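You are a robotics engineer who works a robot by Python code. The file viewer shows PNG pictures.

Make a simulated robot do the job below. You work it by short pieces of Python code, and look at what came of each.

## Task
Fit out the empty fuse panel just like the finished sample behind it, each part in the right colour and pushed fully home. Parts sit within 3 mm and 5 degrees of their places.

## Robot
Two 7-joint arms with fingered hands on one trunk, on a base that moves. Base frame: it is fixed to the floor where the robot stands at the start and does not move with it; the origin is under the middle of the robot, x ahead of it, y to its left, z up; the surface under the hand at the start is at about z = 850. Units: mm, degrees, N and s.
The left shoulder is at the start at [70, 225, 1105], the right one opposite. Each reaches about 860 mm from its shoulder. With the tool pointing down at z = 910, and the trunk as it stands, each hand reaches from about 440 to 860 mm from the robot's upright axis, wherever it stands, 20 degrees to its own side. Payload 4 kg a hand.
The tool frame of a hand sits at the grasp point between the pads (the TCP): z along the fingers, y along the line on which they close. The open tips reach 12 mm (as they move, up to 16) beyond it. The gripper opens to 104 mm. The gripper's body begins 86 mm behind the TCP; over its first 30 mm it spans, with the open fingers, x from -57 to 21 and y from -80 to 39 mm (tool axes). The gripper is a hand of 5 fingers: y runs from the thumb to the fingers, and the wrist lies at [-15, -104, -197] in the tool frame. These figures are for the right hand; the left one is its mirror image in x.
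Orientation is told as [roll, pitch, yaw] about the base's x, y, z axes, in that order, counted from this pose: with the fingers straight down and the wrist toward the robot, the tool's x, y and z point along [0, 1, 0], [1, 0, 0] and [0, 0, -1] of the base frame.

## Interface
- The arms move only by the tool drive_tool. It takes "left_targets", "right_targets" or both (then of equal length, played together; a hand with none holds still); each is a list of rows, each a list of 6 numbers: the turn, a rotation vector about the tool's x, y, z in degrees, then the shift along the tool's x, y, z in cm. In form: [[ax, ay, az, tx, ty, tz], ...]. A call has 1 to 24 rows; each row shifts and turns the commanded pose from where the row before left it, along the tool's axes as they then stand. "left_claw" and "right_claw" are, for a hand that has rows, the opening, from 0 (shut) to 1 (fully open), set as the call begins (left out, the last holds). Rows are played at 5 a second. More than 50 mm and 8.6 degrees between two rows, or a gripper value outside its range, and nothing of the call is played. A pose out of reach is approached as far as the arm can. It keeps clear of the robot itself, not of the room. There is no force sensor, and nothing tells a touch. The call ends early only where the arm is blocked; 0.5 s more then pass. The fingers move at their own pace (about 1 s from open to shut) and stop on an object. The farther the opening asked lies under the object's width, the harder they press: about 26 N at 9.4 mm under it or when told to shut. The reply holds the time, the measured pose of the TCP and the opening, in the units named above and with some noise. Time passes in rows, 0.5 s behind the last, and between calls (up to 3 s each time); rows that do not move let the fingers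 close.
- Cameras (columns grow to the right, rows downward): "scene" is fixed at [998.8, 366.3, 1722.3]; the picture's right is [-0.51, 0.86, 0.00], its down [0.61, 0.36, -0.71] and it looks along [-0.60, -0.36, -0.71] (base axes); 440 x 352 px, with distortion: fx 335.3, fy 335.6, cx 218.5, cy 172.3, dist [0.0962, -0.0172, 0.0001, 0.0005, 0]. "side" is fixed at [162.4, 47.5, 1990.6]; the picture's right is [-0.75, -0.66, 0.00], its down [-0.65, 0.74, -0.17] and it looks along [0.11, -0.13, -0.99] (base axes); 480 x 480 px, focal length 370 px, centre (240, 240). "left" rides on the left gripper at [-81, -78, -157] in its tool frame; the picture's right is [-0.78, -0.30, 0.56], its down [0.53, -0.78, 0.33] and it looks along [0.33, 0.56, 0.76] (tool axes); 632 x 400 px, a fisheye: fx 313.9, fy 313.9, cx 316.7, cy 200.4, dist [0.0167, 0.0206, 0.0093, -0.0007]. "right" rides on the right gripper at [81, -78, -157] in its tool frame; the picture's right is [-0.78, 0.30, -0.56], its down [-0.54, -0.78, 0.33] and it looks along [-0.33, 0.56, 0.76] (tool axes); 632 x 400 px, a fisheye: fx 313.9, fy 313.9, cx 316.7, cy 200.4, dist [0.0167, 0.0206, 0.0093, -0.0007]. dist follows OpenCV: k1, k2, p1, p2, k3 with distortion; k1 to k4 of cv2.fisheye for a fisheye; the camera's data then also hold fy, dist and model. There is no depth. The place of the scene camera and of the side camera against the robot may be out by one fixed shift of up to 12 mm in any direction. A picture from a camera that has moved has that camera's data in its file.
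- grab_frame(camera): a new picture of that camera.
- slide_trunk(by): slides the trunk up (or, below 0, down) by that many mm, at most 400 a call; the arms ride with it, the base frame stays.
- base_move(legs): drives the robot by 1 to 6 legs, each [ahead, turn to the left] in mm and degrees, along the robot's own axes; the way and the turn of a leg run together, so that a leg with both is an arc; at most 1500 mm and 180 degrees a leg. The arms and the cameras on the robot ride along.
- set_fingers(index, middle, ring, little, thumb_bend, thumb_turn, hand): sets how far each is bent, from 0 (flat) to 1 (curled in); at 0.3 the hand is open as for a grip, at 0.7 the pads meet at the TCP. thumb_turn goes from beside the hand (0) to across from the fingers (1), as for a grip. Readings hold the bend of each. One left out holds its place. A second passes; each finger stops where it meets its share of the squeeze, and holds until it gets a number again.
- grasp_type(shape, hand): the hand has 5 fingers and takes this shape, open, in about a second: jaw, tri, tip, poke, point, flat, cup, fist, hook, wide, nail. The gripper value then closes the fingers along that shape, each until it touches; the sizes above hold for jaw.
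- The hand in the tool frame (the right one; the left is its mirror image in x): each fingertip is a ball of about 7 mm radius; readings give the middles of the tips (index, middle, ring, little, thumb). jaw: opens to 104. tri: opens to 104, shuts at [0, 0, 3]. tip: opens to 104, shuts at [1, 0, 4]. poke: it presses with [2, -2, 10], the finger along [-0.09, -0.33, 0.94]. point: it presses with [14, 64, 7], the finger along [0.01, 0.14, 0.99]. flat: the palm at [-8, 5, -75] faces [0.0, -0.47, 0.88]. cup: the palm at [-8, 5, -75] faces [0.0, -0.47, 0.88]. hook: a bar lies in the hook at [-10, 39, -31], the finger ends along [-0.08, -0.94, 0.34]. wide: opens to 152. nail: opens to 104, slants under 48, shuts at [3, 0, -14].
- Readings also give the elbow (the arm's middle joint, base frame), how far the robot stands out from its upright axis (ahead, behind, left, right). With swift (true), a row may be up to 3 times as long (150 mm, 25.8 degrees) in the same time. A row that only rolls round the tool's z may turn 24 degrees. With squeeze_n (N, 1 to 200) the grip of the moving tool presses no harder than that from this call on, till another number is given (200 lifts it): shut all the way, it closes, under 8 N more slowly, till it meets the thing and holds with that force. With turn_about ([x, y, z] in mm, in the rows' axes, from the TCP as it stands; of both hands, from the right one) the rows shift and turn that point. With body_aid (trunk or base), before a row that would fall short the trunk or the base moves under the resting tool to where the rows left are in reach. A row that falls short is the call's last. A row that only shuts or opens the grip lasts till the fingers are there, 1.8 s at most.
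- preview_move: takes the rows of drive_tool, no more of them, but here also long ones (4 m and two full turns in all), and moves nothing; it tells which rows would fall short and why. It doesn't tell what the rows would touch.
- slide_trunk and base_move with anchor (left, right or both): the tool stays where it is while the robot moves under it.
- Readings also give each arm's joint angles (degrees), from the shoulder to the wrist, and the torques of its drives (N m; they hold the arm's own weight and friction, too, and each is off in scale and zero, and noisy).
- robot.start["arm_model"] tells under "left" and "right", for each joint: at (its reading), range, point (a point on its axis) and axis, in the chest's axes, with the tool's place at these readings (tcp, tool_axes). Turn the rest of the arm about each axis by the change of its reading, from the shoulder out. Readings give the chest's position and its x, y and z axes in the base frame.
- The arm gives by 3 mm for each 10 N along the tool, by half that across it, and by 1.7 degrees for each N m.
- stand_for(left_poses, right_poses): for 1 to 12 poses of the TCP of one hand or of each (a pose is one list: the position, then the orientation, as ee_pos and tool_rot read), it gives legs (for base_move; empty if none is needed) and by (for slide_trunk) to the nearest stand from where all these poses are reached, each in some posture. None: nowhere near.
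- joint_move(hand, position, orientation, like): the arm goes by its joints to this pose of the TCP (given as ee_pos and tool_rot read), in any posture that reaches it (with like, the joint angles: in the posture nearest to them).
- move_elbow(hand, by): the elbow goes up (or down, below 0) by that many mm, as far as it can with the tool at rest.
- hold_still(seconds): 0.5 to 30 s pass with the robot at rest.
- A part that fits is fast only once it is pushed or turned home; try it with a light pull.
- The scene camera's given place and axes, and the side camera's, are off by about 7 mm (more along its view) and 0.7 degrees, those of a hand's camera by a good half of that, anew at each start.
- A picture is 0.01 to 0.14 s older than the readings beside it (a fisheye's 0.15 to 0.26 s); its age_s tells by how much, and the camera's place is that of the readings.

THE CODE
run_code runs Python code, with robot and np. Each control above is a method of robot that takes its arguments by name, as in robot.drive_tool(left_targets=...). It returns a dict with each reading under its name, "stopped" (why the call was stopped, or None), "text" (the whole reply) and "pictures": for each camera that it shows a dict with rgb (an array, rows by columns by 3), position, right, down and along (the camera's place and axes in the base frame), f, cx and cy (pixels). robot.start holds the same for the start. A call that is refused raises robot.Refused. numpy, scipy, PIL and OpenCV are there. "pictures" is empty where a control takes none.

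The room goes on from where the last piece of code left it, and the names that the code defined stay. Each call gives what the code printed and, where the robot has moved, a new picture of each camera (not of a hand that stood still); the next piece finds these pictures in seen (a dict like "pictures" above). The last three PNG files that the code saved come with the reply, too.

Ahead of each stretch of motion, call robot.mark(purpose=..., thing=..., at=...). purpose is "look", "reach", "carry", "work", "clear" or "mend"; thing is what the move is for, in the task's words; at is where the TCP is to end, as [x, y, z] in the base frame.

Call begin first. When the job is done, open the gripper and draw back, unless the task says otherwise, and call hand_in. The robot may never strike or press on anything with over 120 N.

Request:
begin()

```text
The code runs in /workdir/runs/start0.
t: 0.0
left_ee_pos: [520.8, 220.1, 1165.9]
left_tool_rot: [0.0, -0.1, -0.1]
left_opening: 103.5
left_shape: jaw
left_bend: [0.3, 0.3, 0.3, 0.3, 0.3, 0.97]
left_fingertips: [[-5.9, 57.8, 3.2], [11.4, 58.7, 4.5], [27.8, 60.3, -0.2], [43.7, 57.2, -18.4], [-0.3, -58.9, 2.6]]
left_joint angles: [94.4, 40.8, -45.0, 102.4, 69.1, -115.2, 47.1]
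left_joint torques: [15.09, -1.69, 7.12, -1.03, -0.76, 0.82, 0.03]
left_elbow: [328.1, 432.6, 1139.9]
right_ee_pos: [552.4, -282.9, 1179.6]
right_tool_rot: [0.0, 0.0, -0.1]
right_opening: 103.5
right_shape: jaw
right_bend: [0.3, 0.3, 0.3, 0.3, 0.3, 0.97]
right_fingertips: [[5.5, 58.5, 2.8], [-11.7, 59.7, 3.5], [-27.7, 59.2, -0.3], [-42.3, 56.2, -19.4], [0.7, -58.8, 2.5]]
right_joint angles: [97.4, 46.6, -48.2, 92.8, -110.0, 109.2, -144.6]
right_joint torques: [13.53, -1.22, 4.95, -0.38, -0.25, -0.67, -0.12]
right_elbow: [303.5, -453.4, 1148.5]
trunk travel left (down, up): [-600.0, 340.0]
robot x, y, heading: [-1.7, 0.7, 0.1]
stands out: [628.0, 270.0, 511.0, 535.0]
chest position: [-0.7, -0.0, 1105.0]
chest axes: [[1.0, 0.0, -0.0002], [0.0, 1.0, 0.0], [0.0002, 0.0, 1.0]]
at 0 s; pictures: scene, right, left, side
```

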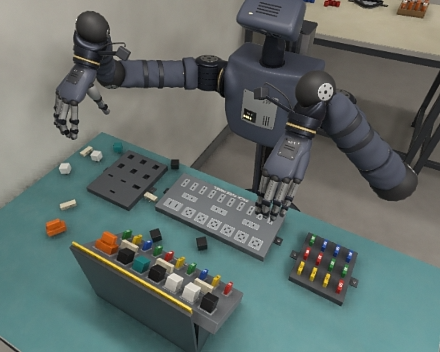

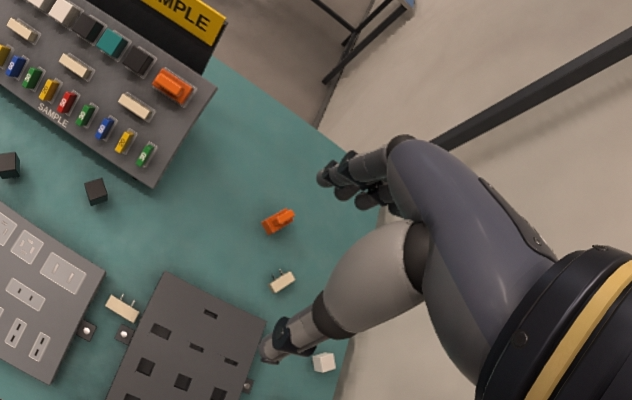

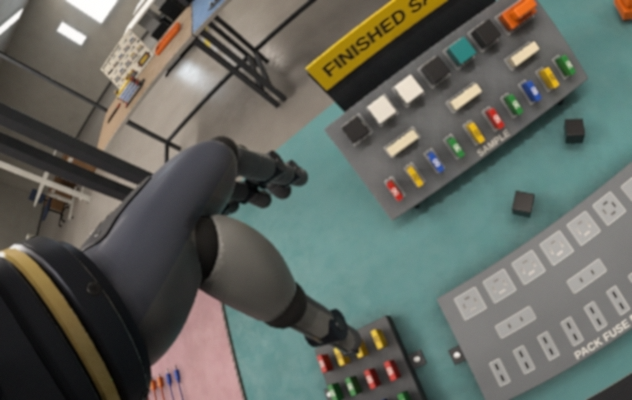

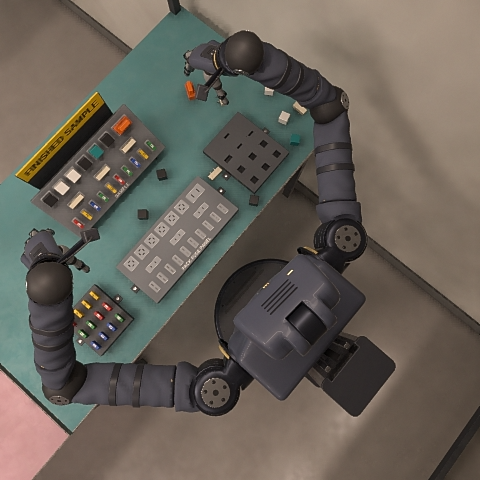

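```python
import cv2, json
from PIL import Image
print(robot.start.keys())
for k,v in robot.start['pictures'].items():
    print(k,{a:(b if a!='rgb' else b.shape) for a,b in v.items()})
print(json.dumps(robot.start['arm_model']))
def save(img,name,s=1,box=None):
    if box is not None:
        img=img[box[1]:box[3],box[0]:box[2]]
    im=cv2.resize(img,None,fx=s,fy=s,interpolation=cv2.INTER_CUBIC)
    Image.fromarray(im).save(name)
P=robot.start['pictures']
save(P['scene']['rgb'],'a.png',4,(30,110,380,350))
save(P['side']['rgb'],'b.png',4,(10,60,330,370))
save(P['right']['rgb'],'c.png',3,(0,0,400,400))
```

```text
dict_keys(['stopped', 'text', 't', 'left_ee_pos', 'left_tool_rot', 'left_opening', 'left_shape', 'left_bend', 'left_fingertips', 'left_joint angles', 'left_joint torques', 'left_elbow', 'right_ee_pos', 'right_tool_rot', 'right_opening', 'right_shape', 'right_bend', 'right_fingertips', 'right_joint angles', 'right_joint torques', 'right_elbow', 'trunk travel left (down, up)', 'robot x, y, heading', 'stands out', 'chest position', 'chest axes', 'pictures', 'arm_model'])
scene {'position': array([ 998.8,  366.3, 1722.3]), 'right': array([-0.5145,  0.8575,  0.    ]), 'down': array([ 0.608 ,  0.3649, -0.7051]), 'along': array([-0.6046, -0.3628, -0.7091]), 'f': 335.3, 'cx': 218.5, 'cy': 172.3, 'fy': 335.6, 'dist': array([ 0.0962, -0.0172,  0.0001,  0.0005,  0.    ]), 'model': 'radial', 'age_s': 0.041, 'rgb': (352, 440, 3)}
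right {'position': array([ 472.7, -204.6, 1337. ]), 'right': array([ 0.2956, -0.7767,  0.5561]), 'down': array([-0.7779, -0.5336, -0.3318]), 'along': array([ 0.5546, -0.3345, -0.7619]), 'f': 313.9, 'cx': 316.7, 'cy': 200.4, 'fy': 313.9, 'dist': array([ 0.0167,  0.0206,  0.0093, -0.0007]), 'model': 'fisheye', 'age_s': 0.206, 'rgb': (400, 632, 3)}
left {'position': array([ 441.7,  138.5, 1323.9]), 'right': array([-0.2963, -0.7763, -0.5564]), 'down': array([-0.7762,  0.5351, -0.3333]), 'along': array([ 0.5565,  0.3332, -0.7611]), 'f': 313.9, 'cx': 316.7, 'cy': 200.4, 'fy': 313.9, 'dist': array([ 0.0167,  0.0206,  0.0093, -0.0007]), 'model': 'fisheye', 'age_s': 0.223, 'rgb': (400, 632, 3)}
side {'position': array([ 162.4,   47.5, 1990.6]), 'right': array([-0.7526, -0.6585,  0.    ]), 'down': array([-0.6492,  0.7419, -0.1679]), 'along': array([ 0.1105, -0.1263, -0.9858]), 'f': 369.7, 'cx': 240.0, 'cy': 240.0, 'age_s': 0.03, 'rgb': (480, 480, 3)}
{"left": {"at": [94.41, 40.85, -45.02, 102.4, 69.07, -115.17, 47.07], "range": [[-66.0, 170.0], [-23.0, 147.0], [-147.0, 147.0], [2.0, 144.0], [-164.0, 164.0], [-115.0, 115.0], [-172.0, 172.0]], "point": [[69.8, 155.0, 0.1], [69.8, 225.0, 0.1], [144.5, 289.8, 5.8], [326.8, 430.1, 34.1], [366.7, 374.8, 108.9], [416.3, 235.1, 258.7], [449.4, 235.0, 214.8]], "axis": [[0.0, -1.0, 0.0], [-0.077, 0.0, 0.997], [-0.7542, -0.654, -0.0582], [0.5154, -0.5347, -0.6697], [-0.2355, 0.6631, -0.7106], [-0.5855, -0.6803, -0.4408], [-0.6019, 0.0007, 0.7985]], "slides": [false, false, false, false, false, false, false], "tcp": [520.7, 220.0, 61.5], "tool_axes": [[0.0013, 1.0, 0.0001], [1.0, -0.0013, 0.0002], [0.0002, 0.0001, -1.0]]}, "right": {"at": [97.43, 46.61, -48.17, 92.81, -110.02, 109.22, -144.63], "range": [[-66.0, 170.0], [-23.0, 147.0], [-147.0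, 147.0], [2.0, 144.0], [-164.0, 164.0], [-115.0, 115.0], [-172.0, 172.0]], "point": [[69.8, -155.0, 0.1], [69.8, -225.0, 0.1], [137.2, -296.9, 8.9], [303.6, -454.6, 44.1], [359.0, -414.3, 118.6], [446.8, -299.0, 271.7], [479.9, -299.0, 227.8]], "axis": [[0.0, -1.0, 0.0], [0.1296, 0.0, -0.9916], [0.6812, -0.7267, 0.089], [-0.5771, -0.4581, 0.6761], [0.4166, 0.5469, 0.7262], [-0.4625, 0.8152, -0.3486], [0.6019, 0.0, -0.7986]], "slides": [false, false, false, false, false, false, false], "tcp": [551.3, -284.0, 74.5], "tool_axes": [[-0.0002, 1.0, -0.0002], [1.0, 0.0002, 0.0001], [0.0001, -0.0002, -1.0]]}}
at 0 s; pictures: a.png, b.png, c.png
```

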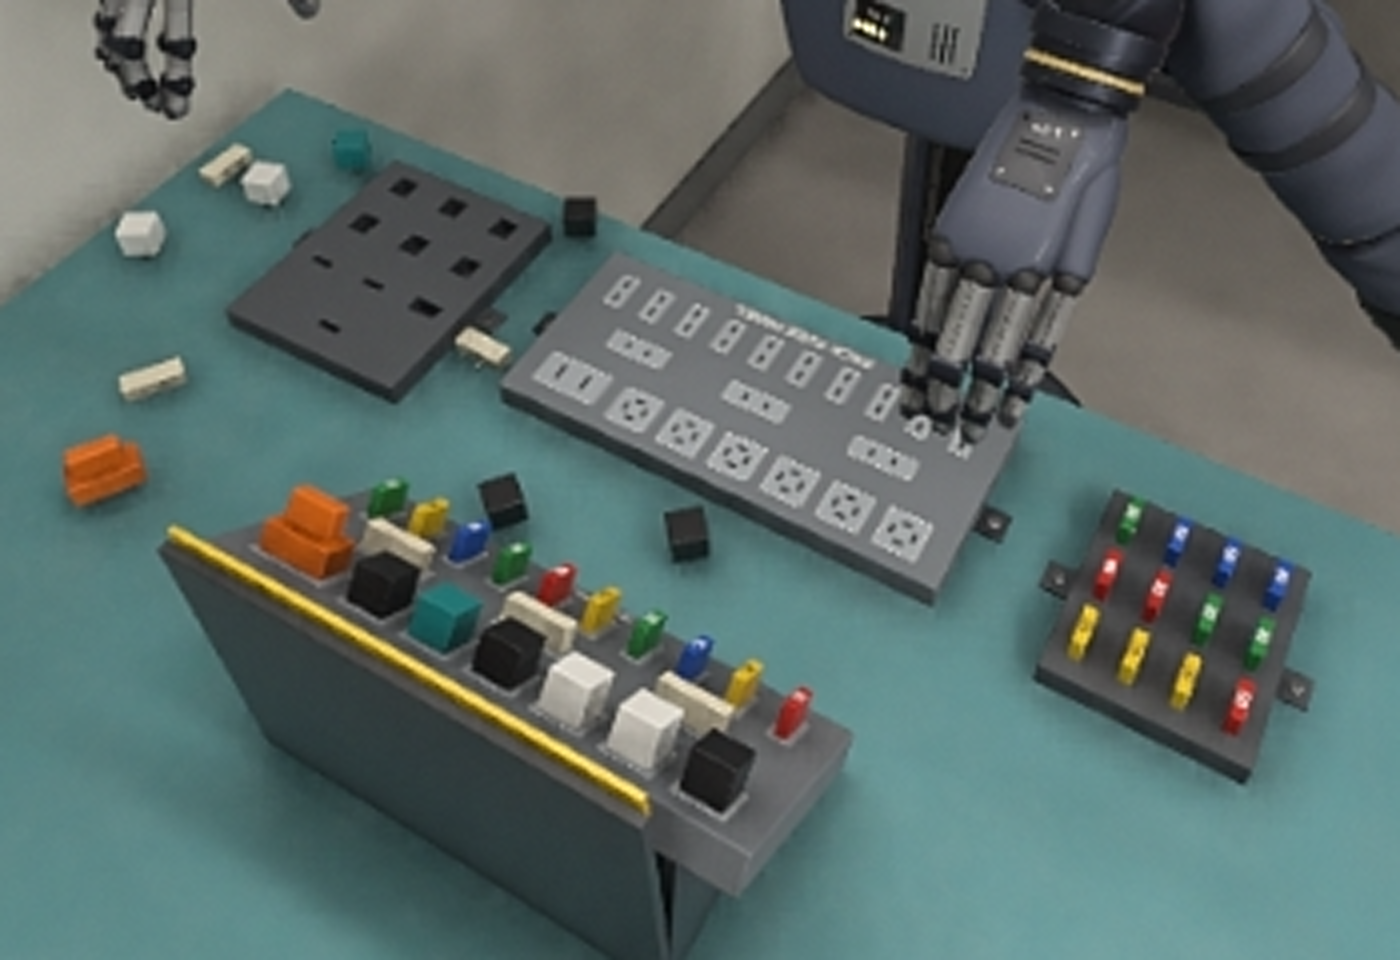

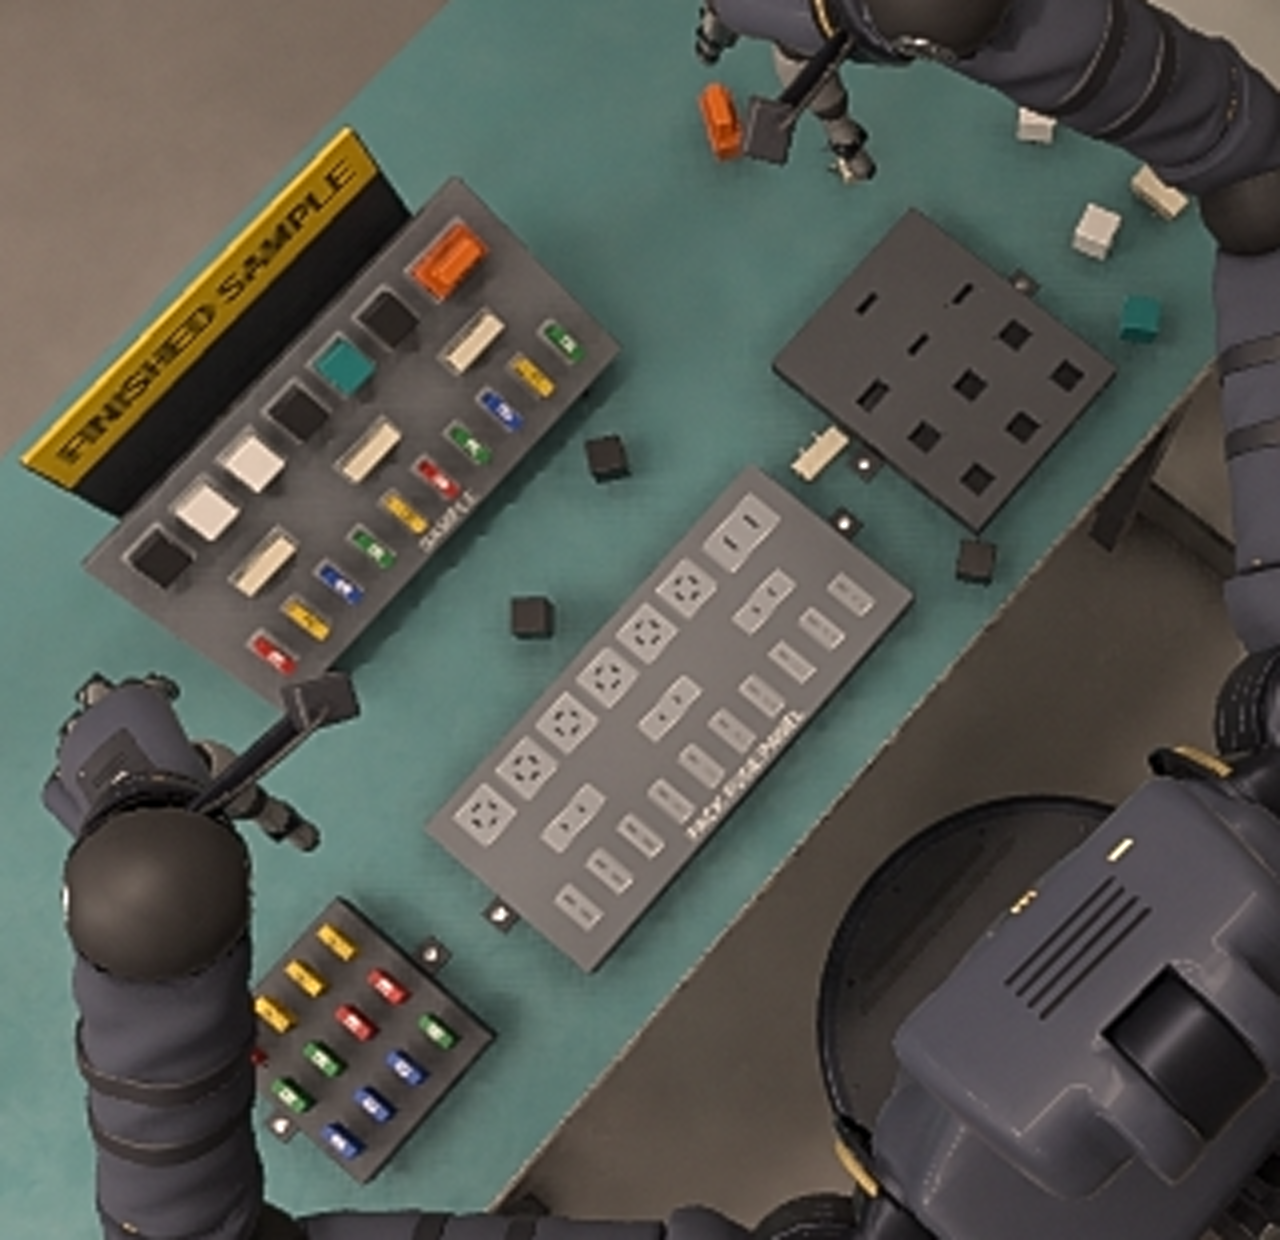

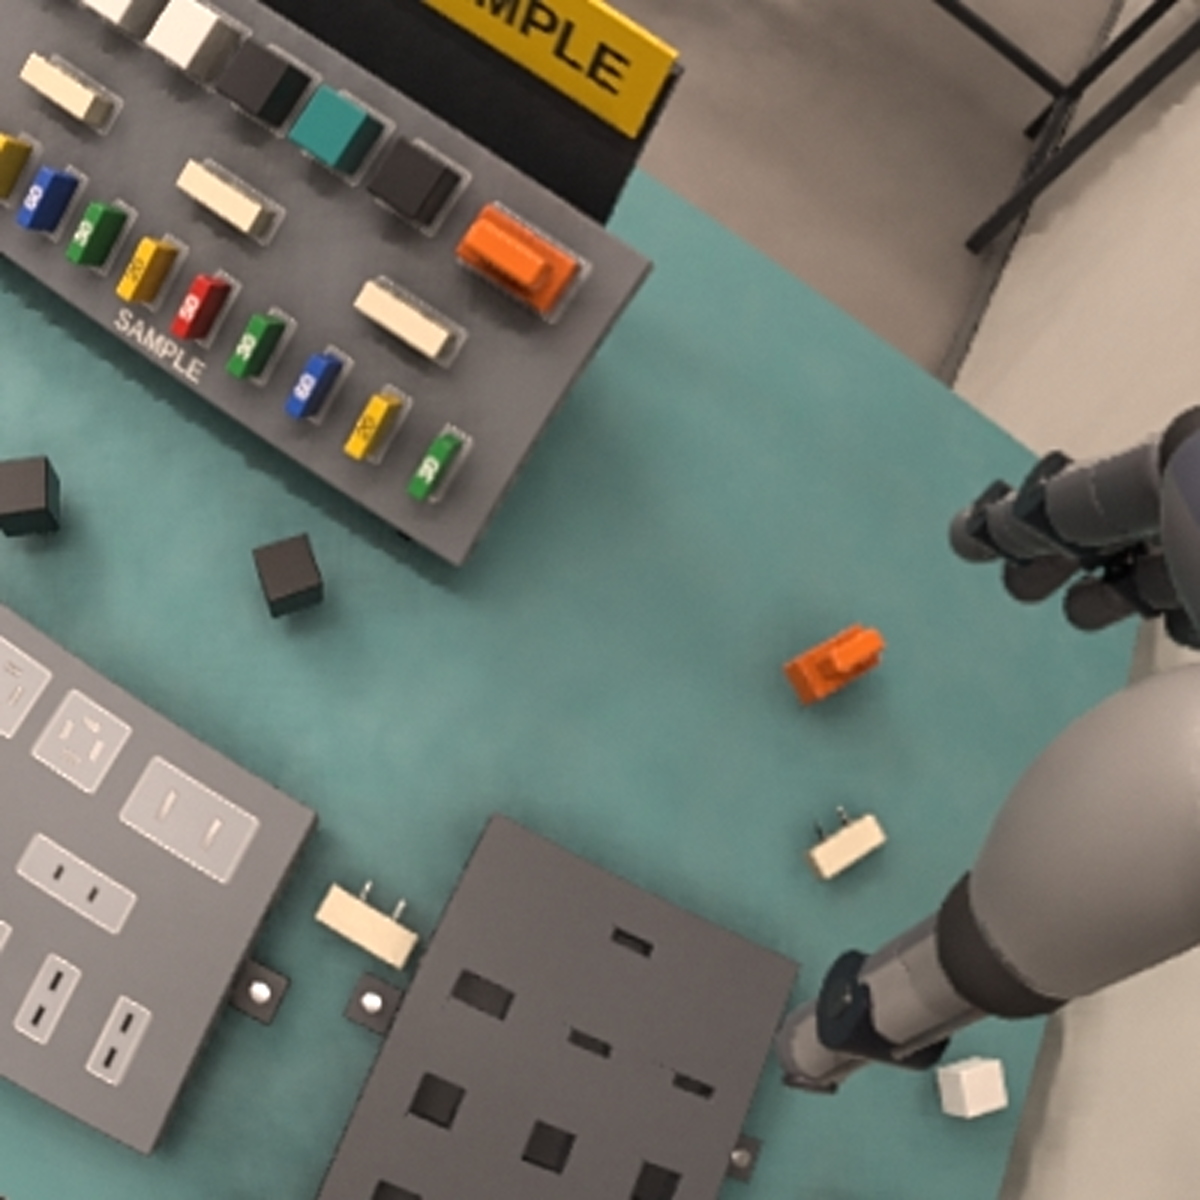

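```python
lib = r'''
import numpy as np, cv2
from PIL import Image, ImageDraw
from scipy.spatial.transform import Rotation as Rot
from scipy.optimize import least_squares
def save(img,name,s=1,box=None):
    img=np.clip(img,0,255).astype(np.uint8)
    if box is not None:
        img=img[box[1]:box[3],box[0]:box[2]]
    im=cv2.resize(img,None,fx=s,fy=s,interpolation=cv2.INTER_CUBIC)
    Image.fromarray(im).save(name)
def camR(c):
    M=np.array([c['right'],c['down'],c['along']],float)
    U,S,Vt=np.linalg.svd(M); return U@Vt
def proj(c,X):
    X=np.asarray(X,float); p=(X-np.asarray(c['position']))@camR(c).T
    x,y,z=p[...,0],p[...,1],p[...,2]
    m=c.get('model'); f=c['f']; fy=c.get('fy',f)
    if m=='fisheye':
        r=np.hypot(x,y)+1e-12; th=np.arctan2(r,z); k=c['dist']
        td=th*(1+k[0]*th**2+k[1]*th**4+k[2]*th**6+k[3]*th**8)
        u=x/r*td; v=y/r*td
    else:
        u=x/z; v=y/z
        if m=='radial':
            k=c['dist']; r2=u*u+v*v; s=1+k[0]*r2+k[1]*r2**2+k[4]*r2**3
            u,v=u*s+2*k[2]*u*v+k[3]*(r2+2*u*u), v*s+k[2]*(r2+2*v*v)+2*k[3]*u*v
    return np.stack([f*u+c['cx'],fy*v+c['cy']],-1)
def ray(c,uv):
    uv=np.asarray(uv,float); m=c.get('model'); f=c['f']; fy=c.get('fy',f)
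    a=(uv[...,0]-c['cx'])/f; b=(uv[...,1]-c['cy'])/fy
    if m=='fisheye':
        td=np.hypot(a,b)+1e-12; th=td.copy(); k=c['dist']
        for i in range(30):
            th=td/(1+k[0]*th**2+k[1]*th**4+k[2]*th**6+k[3]*th**8)
        d=np.stack([a/td*np.sin(th),b/td*np.sin(th),np.cos(th)],-1)
    else:
        u,v=a.copy(),b.copy()
        if m=='radial':
            k=c['dist']
            for i in range(30):
                r2=u*u+v*v; s=1+k[0]*r2+k[1]*r2**2+k[4]*r2**3
                u,v=(a-(2*k[2]*u*v+k[3]*(r2+2*u*u)))/s,(b-(k[2]*(r2+2*v*v)+2*k[3]*u*v))/s
        d=np.stack([u,v,np.ones_like(u)],-1); d/=np.linalg.norm(d,axis=-1,keepdims=True)
    return d@camR(c)
def onz(c,uv,z):
    d=ray(c,uv); p=np.asarray(c['position']); t=(z-p[2])/d[...,2]
    return p+d*np.asarray(t)[...,None]
def tri(obs):
    A=np.zeros((3,3)); b=np.zeros(3)
    for c,uv in obs:
        d=ray(c,uv); M=np.eye(3)-np.outer(d,d); A+=M; b+=M@np.asarray(c['position'])
    X=np.linalg.solve(A,b)
    return X,[np.round(proj(c,X)-np.asarray(uv),1) for c,uv in obs]
def ortho(c,z,xr,yr,s=2,name=None,grid=20,gain=1.0,gamma=1.0):
    # up = +x, left = +y
    H=int((xr[1]-xr[0])*s); W=int((yr[1]-yr[0])*s)
    xs=xr[1]-np.arange(H)/s; ys=yr[1]-np.arange(W)/s
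    X=np.stack(np.broadcast_arrays(xs[:,None],ys[None,:],np.array(float(z))),-1)
    uv=proj(c,X).astype(np.float32)
    im=cv2.remap(np.asarray(c['rgb'],np.float32),uv[...,0],uv[...,1],cv2.INTER_CUBIC)
    im=np.clip(255*(np.clip(im*gain,0,255)/255)**gamma,0,255).astype(np.uint8)
    if name:
        I=Image.fromarray(im); D=ImageDraw.Draw(I)
        if grid:
            for x in np.arange(np.ceil(xr[0]/grid)*grid,xr[1],grid):
                r=(xr[1]-x)*s; D.line([(0,r),(8,r)],fill=(255,255,0)); D.text((10,r-5),str(int(x)),fill=(255,255,0))
                for y in np.arange(np.ceil(yr[0]/grid)*grid,yr[1],grid):
                    q=(yr[1]-y)*s; D.point([(q,r),(q+1,r),(q,r+1),(q-1,r),(q,r-1)],fill=(255,0,255))
            for y in np.arange(np.ceil(yr[0]/grid)*grid,yr[1],grid):
                q=(yr[1]-y)*s; D.line([(q,0),(q,8)],fill=(255,255,0)); D.text((q-10,10),str(int(y)),fill=(255,255,0))
        I.save(name)
    return im
'''
open('lib.py','w').write(lib); exec(lib)
def avg(cam,n=8):
    acc=[]
    for i in range(n):
        r=robot.grab_frame(camera=cam); c=r['pictures'][cam]; acc.append(c)
    c=dict(acc[-1]); c['rgb']=np.mean([a['rgb'].astype(np.float32) for a in acc],0)
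    for k in ['position','right','down','along']:
        c[k]=np.mean([a[k] for a in acc],0)
    print(cam,r.get('t'),np.std([a['position'] for a in acc],0), list(r.keys()))
    return c
A0={k:avg(k) for k in ['scene','side','left','right']}
ortho(A0['side'],865,(230,760),(-560,380),1.6,'a.png',grid=50)
ortho(A0['scene'],865,(230,760),(-560,380),1.6,'b.png',grid=50)
ortho(A0['right'],865,(230,760),(-560,380),1.6,'c.png',grid=50)
```

```text
scene None [1.13686838e-13 5.68434189e-14 2.27373675e-13] ['stopped', 'text', 'taken', 'pictures']
side None [0.00000000e+00 0.00000000e+00 2.27373675e-13] ['stopped', 'text', 'taken', 'pictures']
left None [5.68434189e-14 0.00000000e+00 2.27373675e-13] ['stopped', 'text', 'taken', 'pictures']
right None [5.68434189e-14 2.84217094e-14 0.00000000e+00] ['stopped', 'text', 'taken', 'pictures']
at 0 s; pictures: a.png, b.png, c.png
```

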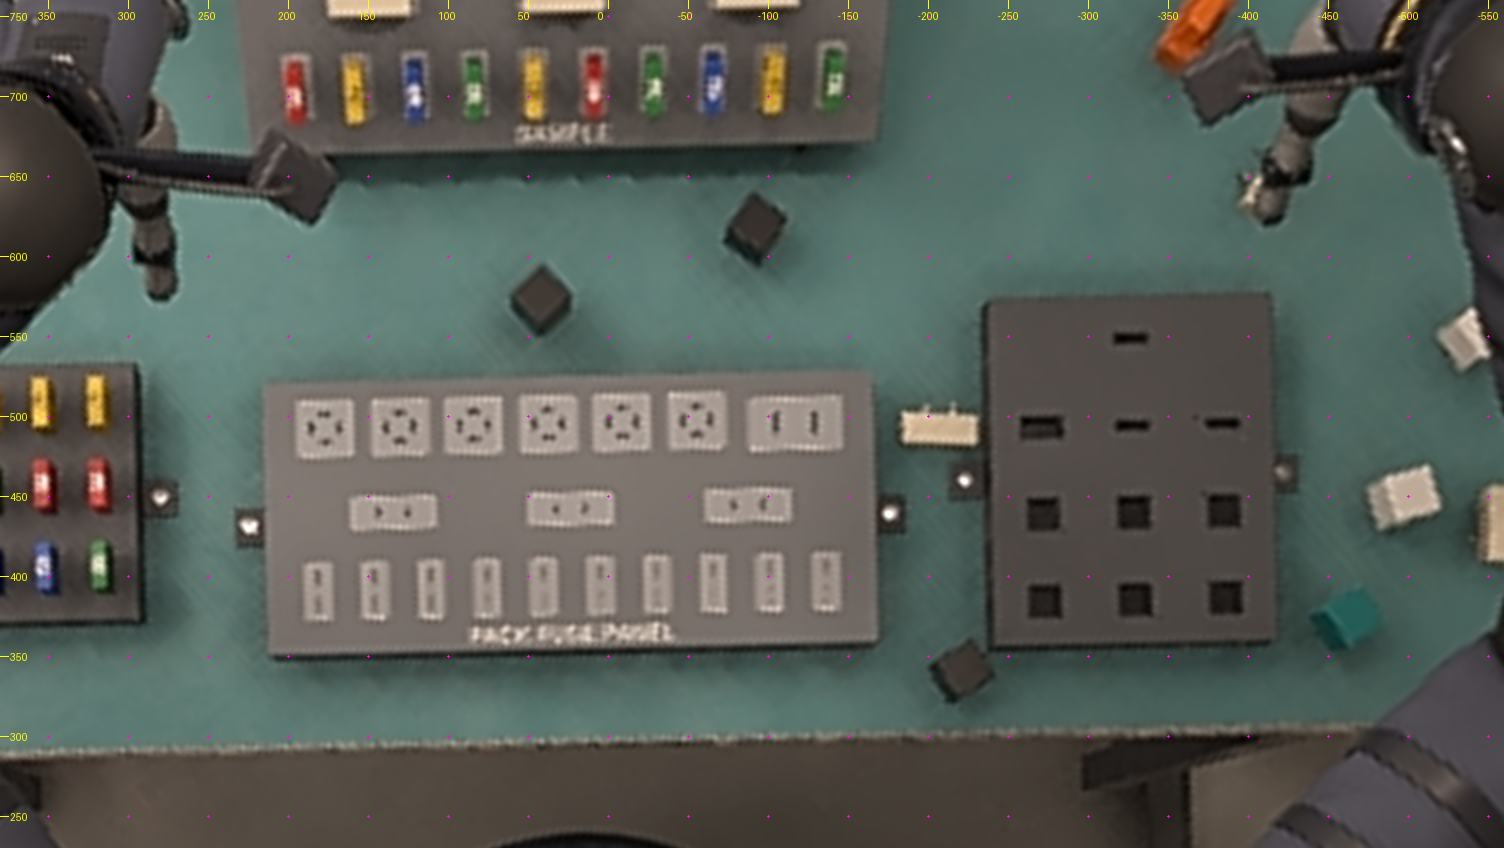

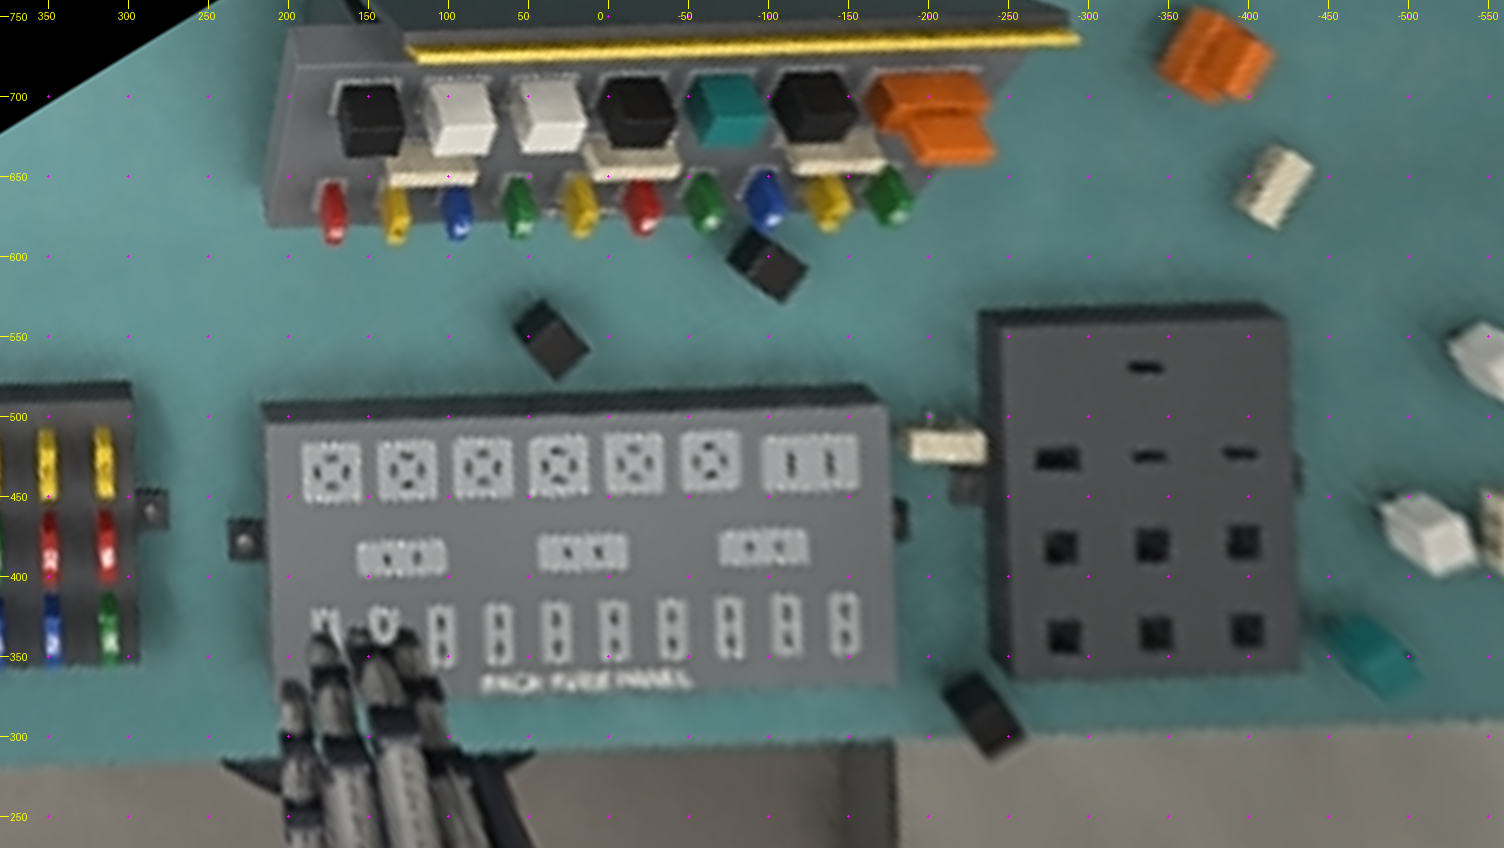

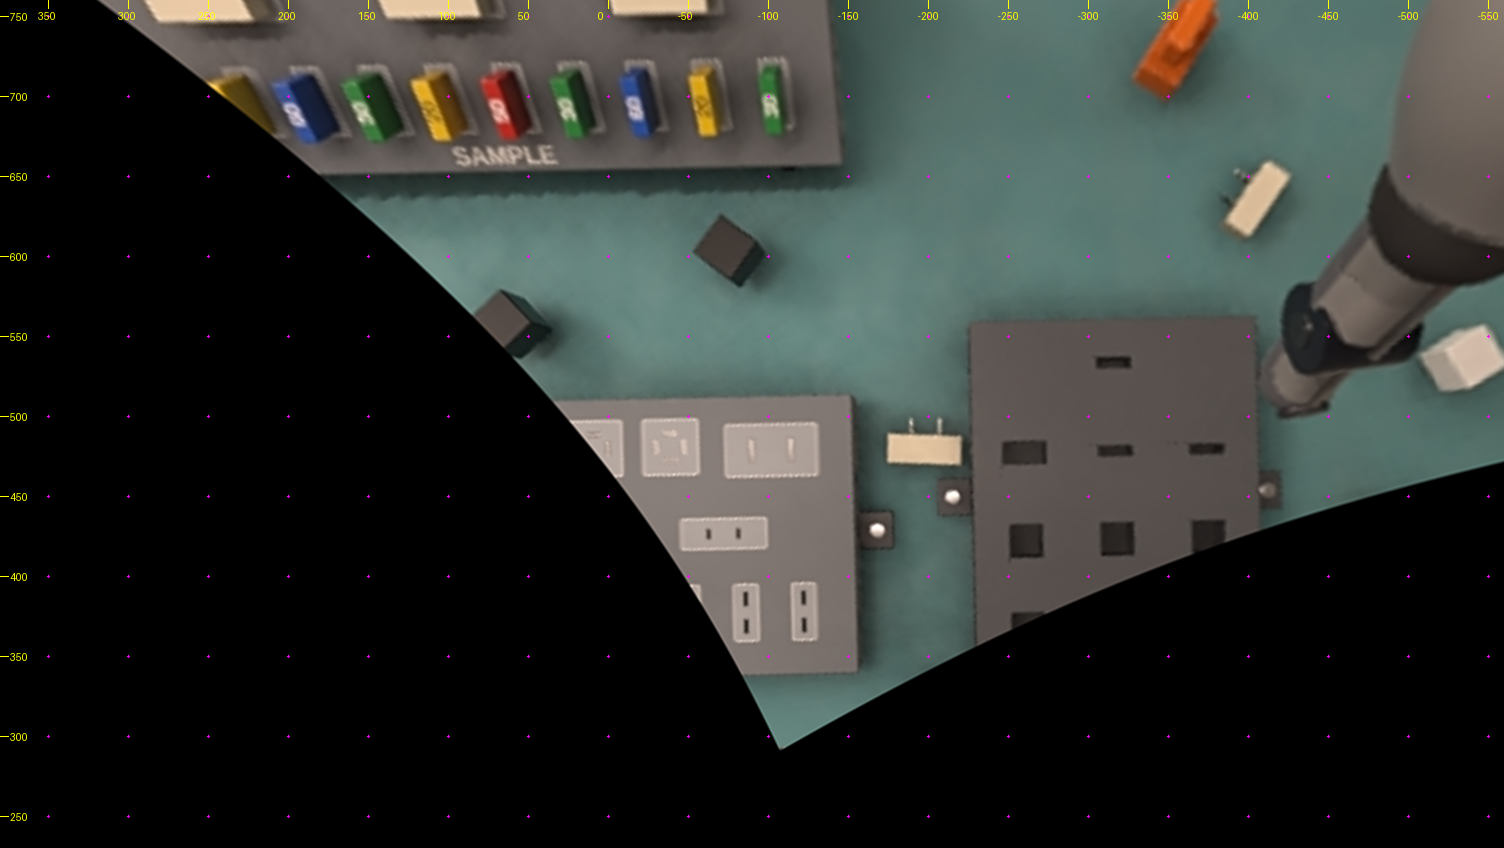

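```python
ortho(A0['left'],870,(230,860),(-260,500),1.8,'a.png',grid=50)
save(A0['scene']['rgb'],'b.png',9,(35,125,195,250))
save(A0['side']['rgb'],'c.png',9,(170,70,320,215))
```

```text
at 0 s; pictures: a.png, b.png, c.png
```

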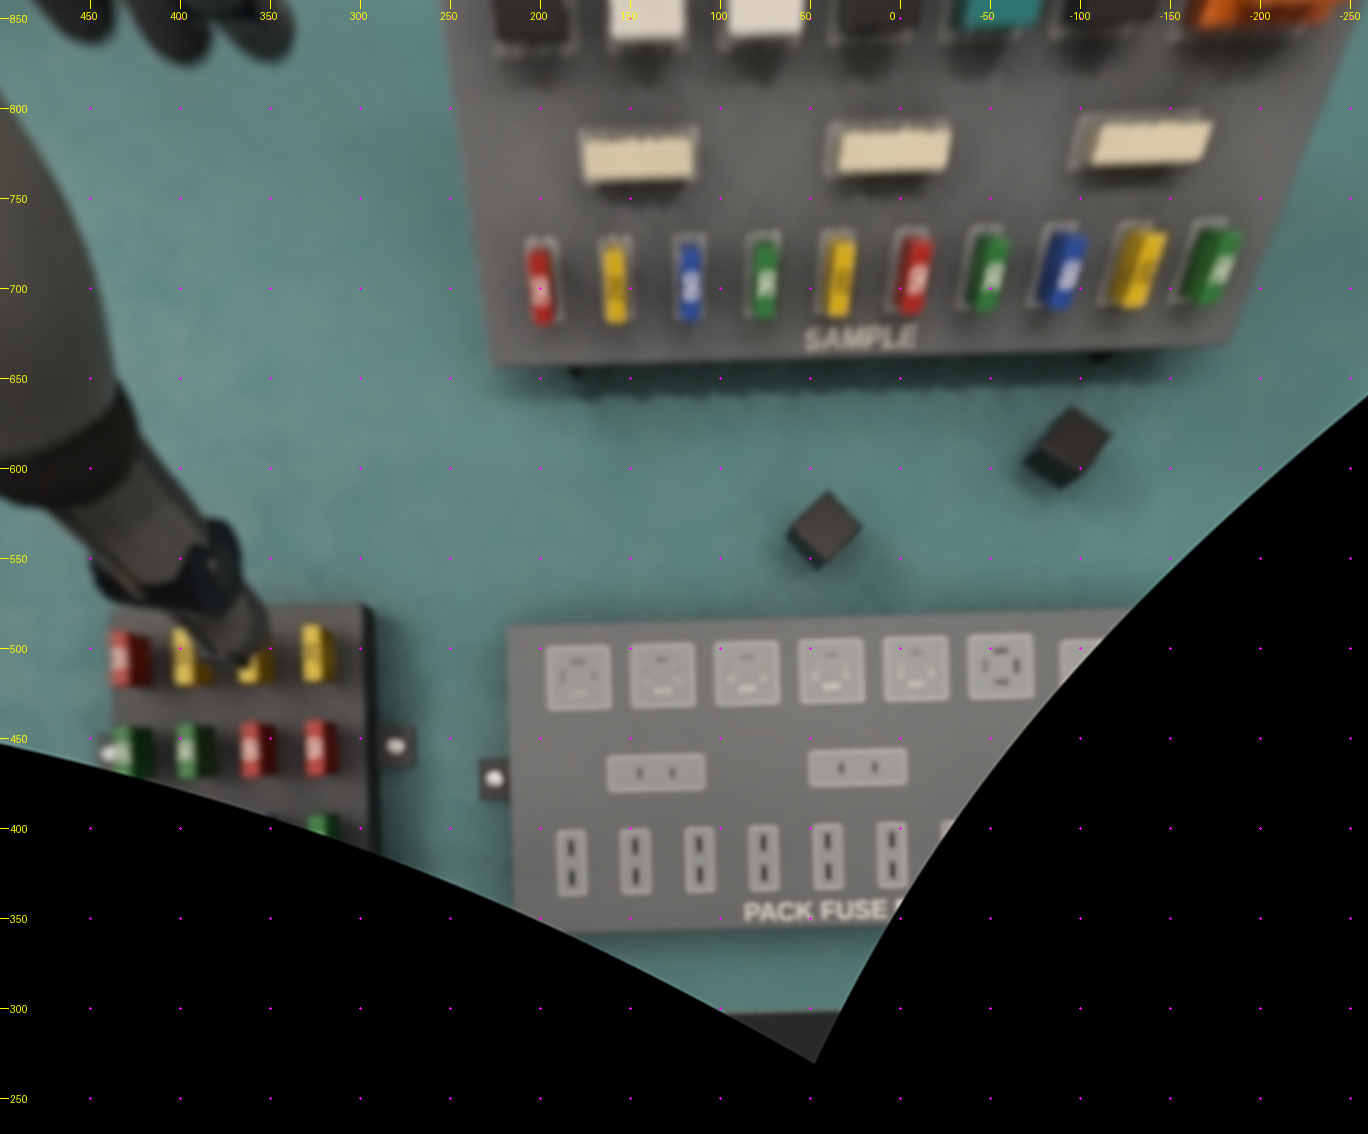

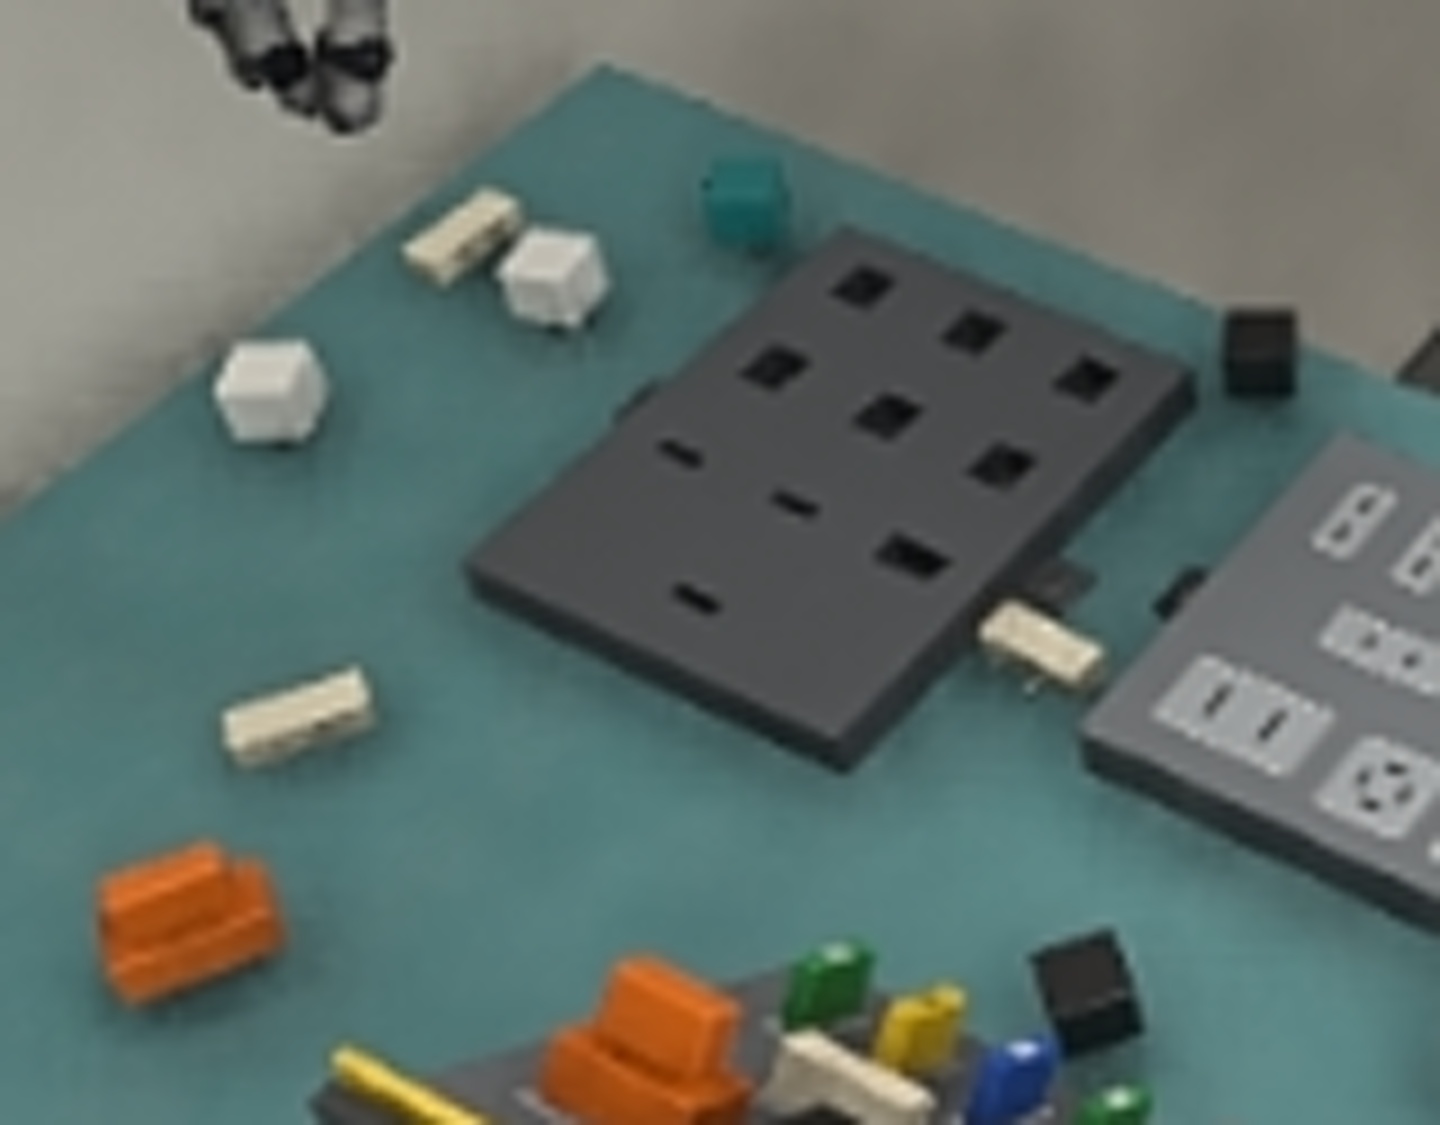

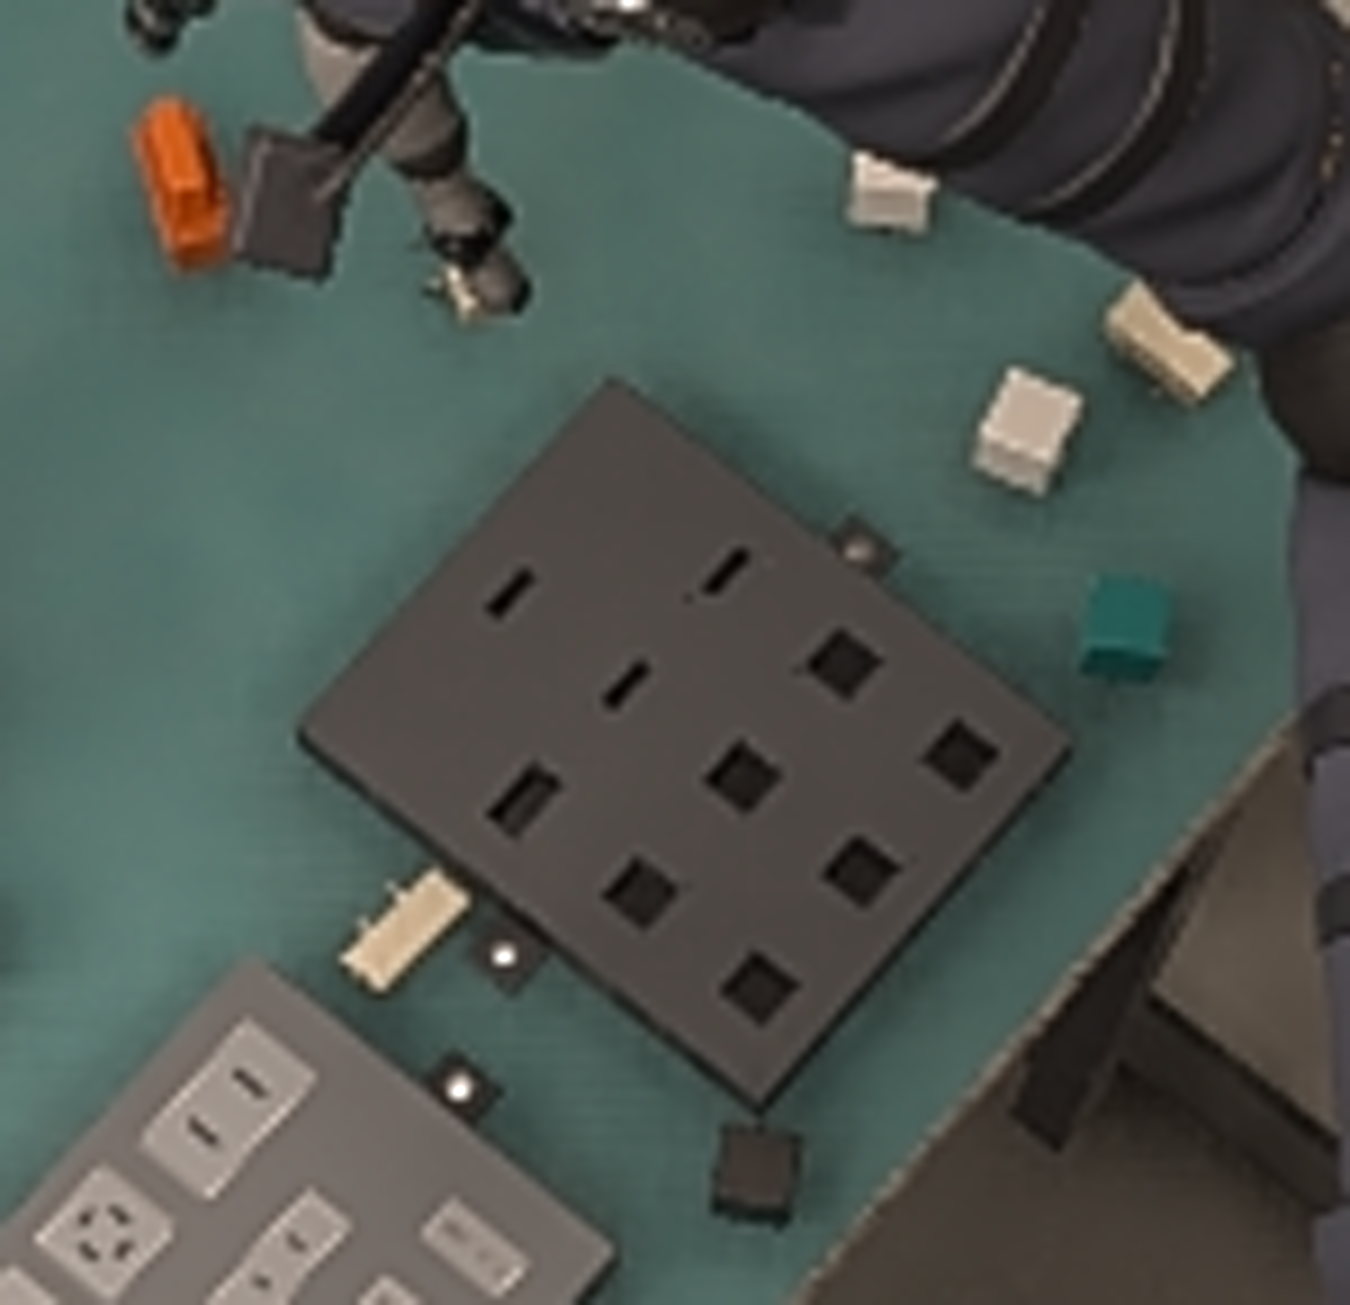

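```python
lib2 = r'''
R0=np.array([[0,1,0],[1,0,0],[0,0,-1]],float).T
def rpy2R(rpy): return Rot.from_euler('xyz',rpy,degrees=True).as_matrix()@R0
def R2rpy(R): return Rot.from_matrix(R@R0.T).as_euler('xyz',degrees=True)
def Rz(a): return Rot.from_euler('z',a,degrees=True).as_matrix()
def Ry(a): return Rot.from_euler('y',a,degrees=True).as_matrix()
def Rx(a): return Rot.from_euler('x',a,degrees=True).as_matrix()
def rv(v): return Rot.from_rotvec(np.asarray(v,float),degrees=True).as_matrix()
def torv(R): return Rot.from_matrix(R).as_rotvec(degrees=True)
def orth(M):
    U,S,Vt=np.linalg.svd(np.asarray(M,float)); return U@Vt
def rod(a,t):
    K=np.array([[0,-a[2],a[1]],[a[2],0,-a[0]],[-a[1],a[0],0]]); return np.eye(3)+np.sin(t)*K+(1-np.cos(t))*K@K
def fk(h,q,full=False):
    m=AM[h]; R=np.eye(3); t=np.zeros(3); pts=[]; axs=[]
    for i in range(7):
        a=np.array(m['axis'][i]); a/=np.linalg.norm(a); p=np.array(m['point'][i])
        pts.append(R@p+t); axs.append(R@a)
        Ri=rod(a,np.radians(q[i]-m['at'][i])); t=t+R@(p-Ri@p); R=R@Ri
    P=R@np.array(m['tcp'])+t; Q=R@orth(np.array(m['tool_axes']).T)
    return (P,Q,np.array(pts),np.array(axs)) if full else (P,Q)
def ik(h,p,R,q0,iters=120):
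    rg=np.array(AM[h]['range']); q=np.array(q0,float); mid=rg.mean(1); half=(rg[:,1]-rg[:,0])/2
    for it in range(iters):
        P,Q,pts,axs=fk(h,q,True)
        e=np.r_[(p-P)/300,Rot.from_matrix(R@Q.T).as_rotvec()]
        J=np.vstack([np.cross(axs,P-pts).T/300,axs.T])
        Ji=J.T@np.linalg.inv(J@J.T+1e-3*np.eye(6))
        u=(q-mid)/half; g=-u**7*0.25*(it<iters-15)
        dq=Ji@e+(np.eye(7)-Ji@J)@g
        n=np.abs(dq).max()
        if n>0.2: dq*=0.2/n
        q=np.clip(q+np.degrees(dq),rg[:,0],rg[:,1])
    P,Q,pts,axs=fk(h,q,True)
    err=np.linalg.norm(p-P)+3*np.linalg.norm(torv(R@Q.T))
    return q,err,np.minimum(q-rg[:,0],rg[:,1]-q).min(),pts[3]
'''
AM=robot.start['arm_model']; exec(lib2); open('lib2.py','w').write(lib2)
def T(yaw,tilt=0): return Rz(yaw)@R0@Ry(tilt)   # tilt about tool y
print(T(0,30))
tasks=[('left',(505,420,895),T(-90)),('left',(405,320,895),T(-90)),('left',(380,180,895),T(-90)),('left',(383,-130,895),T(-90)),('left',(383,-130,895),T(0)),
('right',(383,-130,895),T(90)),
('right',(485,177,895),T(0)),('right',(485,-110,895),T(0)),('right',(565,40,880),T(45)),('right',(330,-215,880),T(35)),('right',(365,-455,880),T(35)),('right',(440,-490,880),T(20)),('right',(537,-530,880),T(25)),('right',(725,-355,900),T(60)),
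('right',(430,135,890),T(90,-50)),('right',(433,-85,890),T(90,-50)),('right',(430,135,890),T(90,40)),('right',(433,-85,890),T(90,40)),
('right',(430,-550,860),T(0,40)),('right',(637,-405,860),T(-35,40)),('right',(637,-405,860),T(145,-50)),('right',(478,-197,860),T(0))]
for dx,dz in [(0,0),(0,150),(-100,0),(-100,150),(-150,100),(0,250),(-100,250)]:
    out=[]
    for h,p,R in tasks:
        q,e,m,el=ik(h,np.array(p)-np.array([dx,0,1105+dz]),R,AM[h]['at'],80)
        out.append('X' if e>2 else str(int(m)))
    print(dx,dz,' '.join('%3s'%o for o in out))
```

```text
[[ 0.         1.         0.       ]
 [ 0.8660254  0.         0.5      ]
 [ 0.5        0.        -0.8660254]]
0 0  22  33  18  35  15   X  11  18  28   X   X   X   X   X   4   X   X   X   X  44   X  14
0 150  30  42  26  35  17   X   9  13  34   5   X   X   X   X   X   X   X   X   X  37   X   6
-100 0  15  28  37  31  20   X   9  39   1  10   X   X   X   X   7   3   X   X   X  50   X  35
-100 150   X  37  46  30  21   X   6  22   X  20   X   X   X   X   X   X   X   X   X  26   X  17
-150 100   X  32  40  27  20   X   3  33   X  23   X   X   X   X   X   X   X   X   X  11   X  29
0 250  33  52  39  33  21   X   6   2  32   3   X   X   X   X   X   X   X   X   X  50   X   X
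-100 250   X  42  52  26  19   X   0  13   X  13   X   X   X   X   X   X   X   X   X   X   X   7
at 0 s; pictures: none, as the robot has not moved
```

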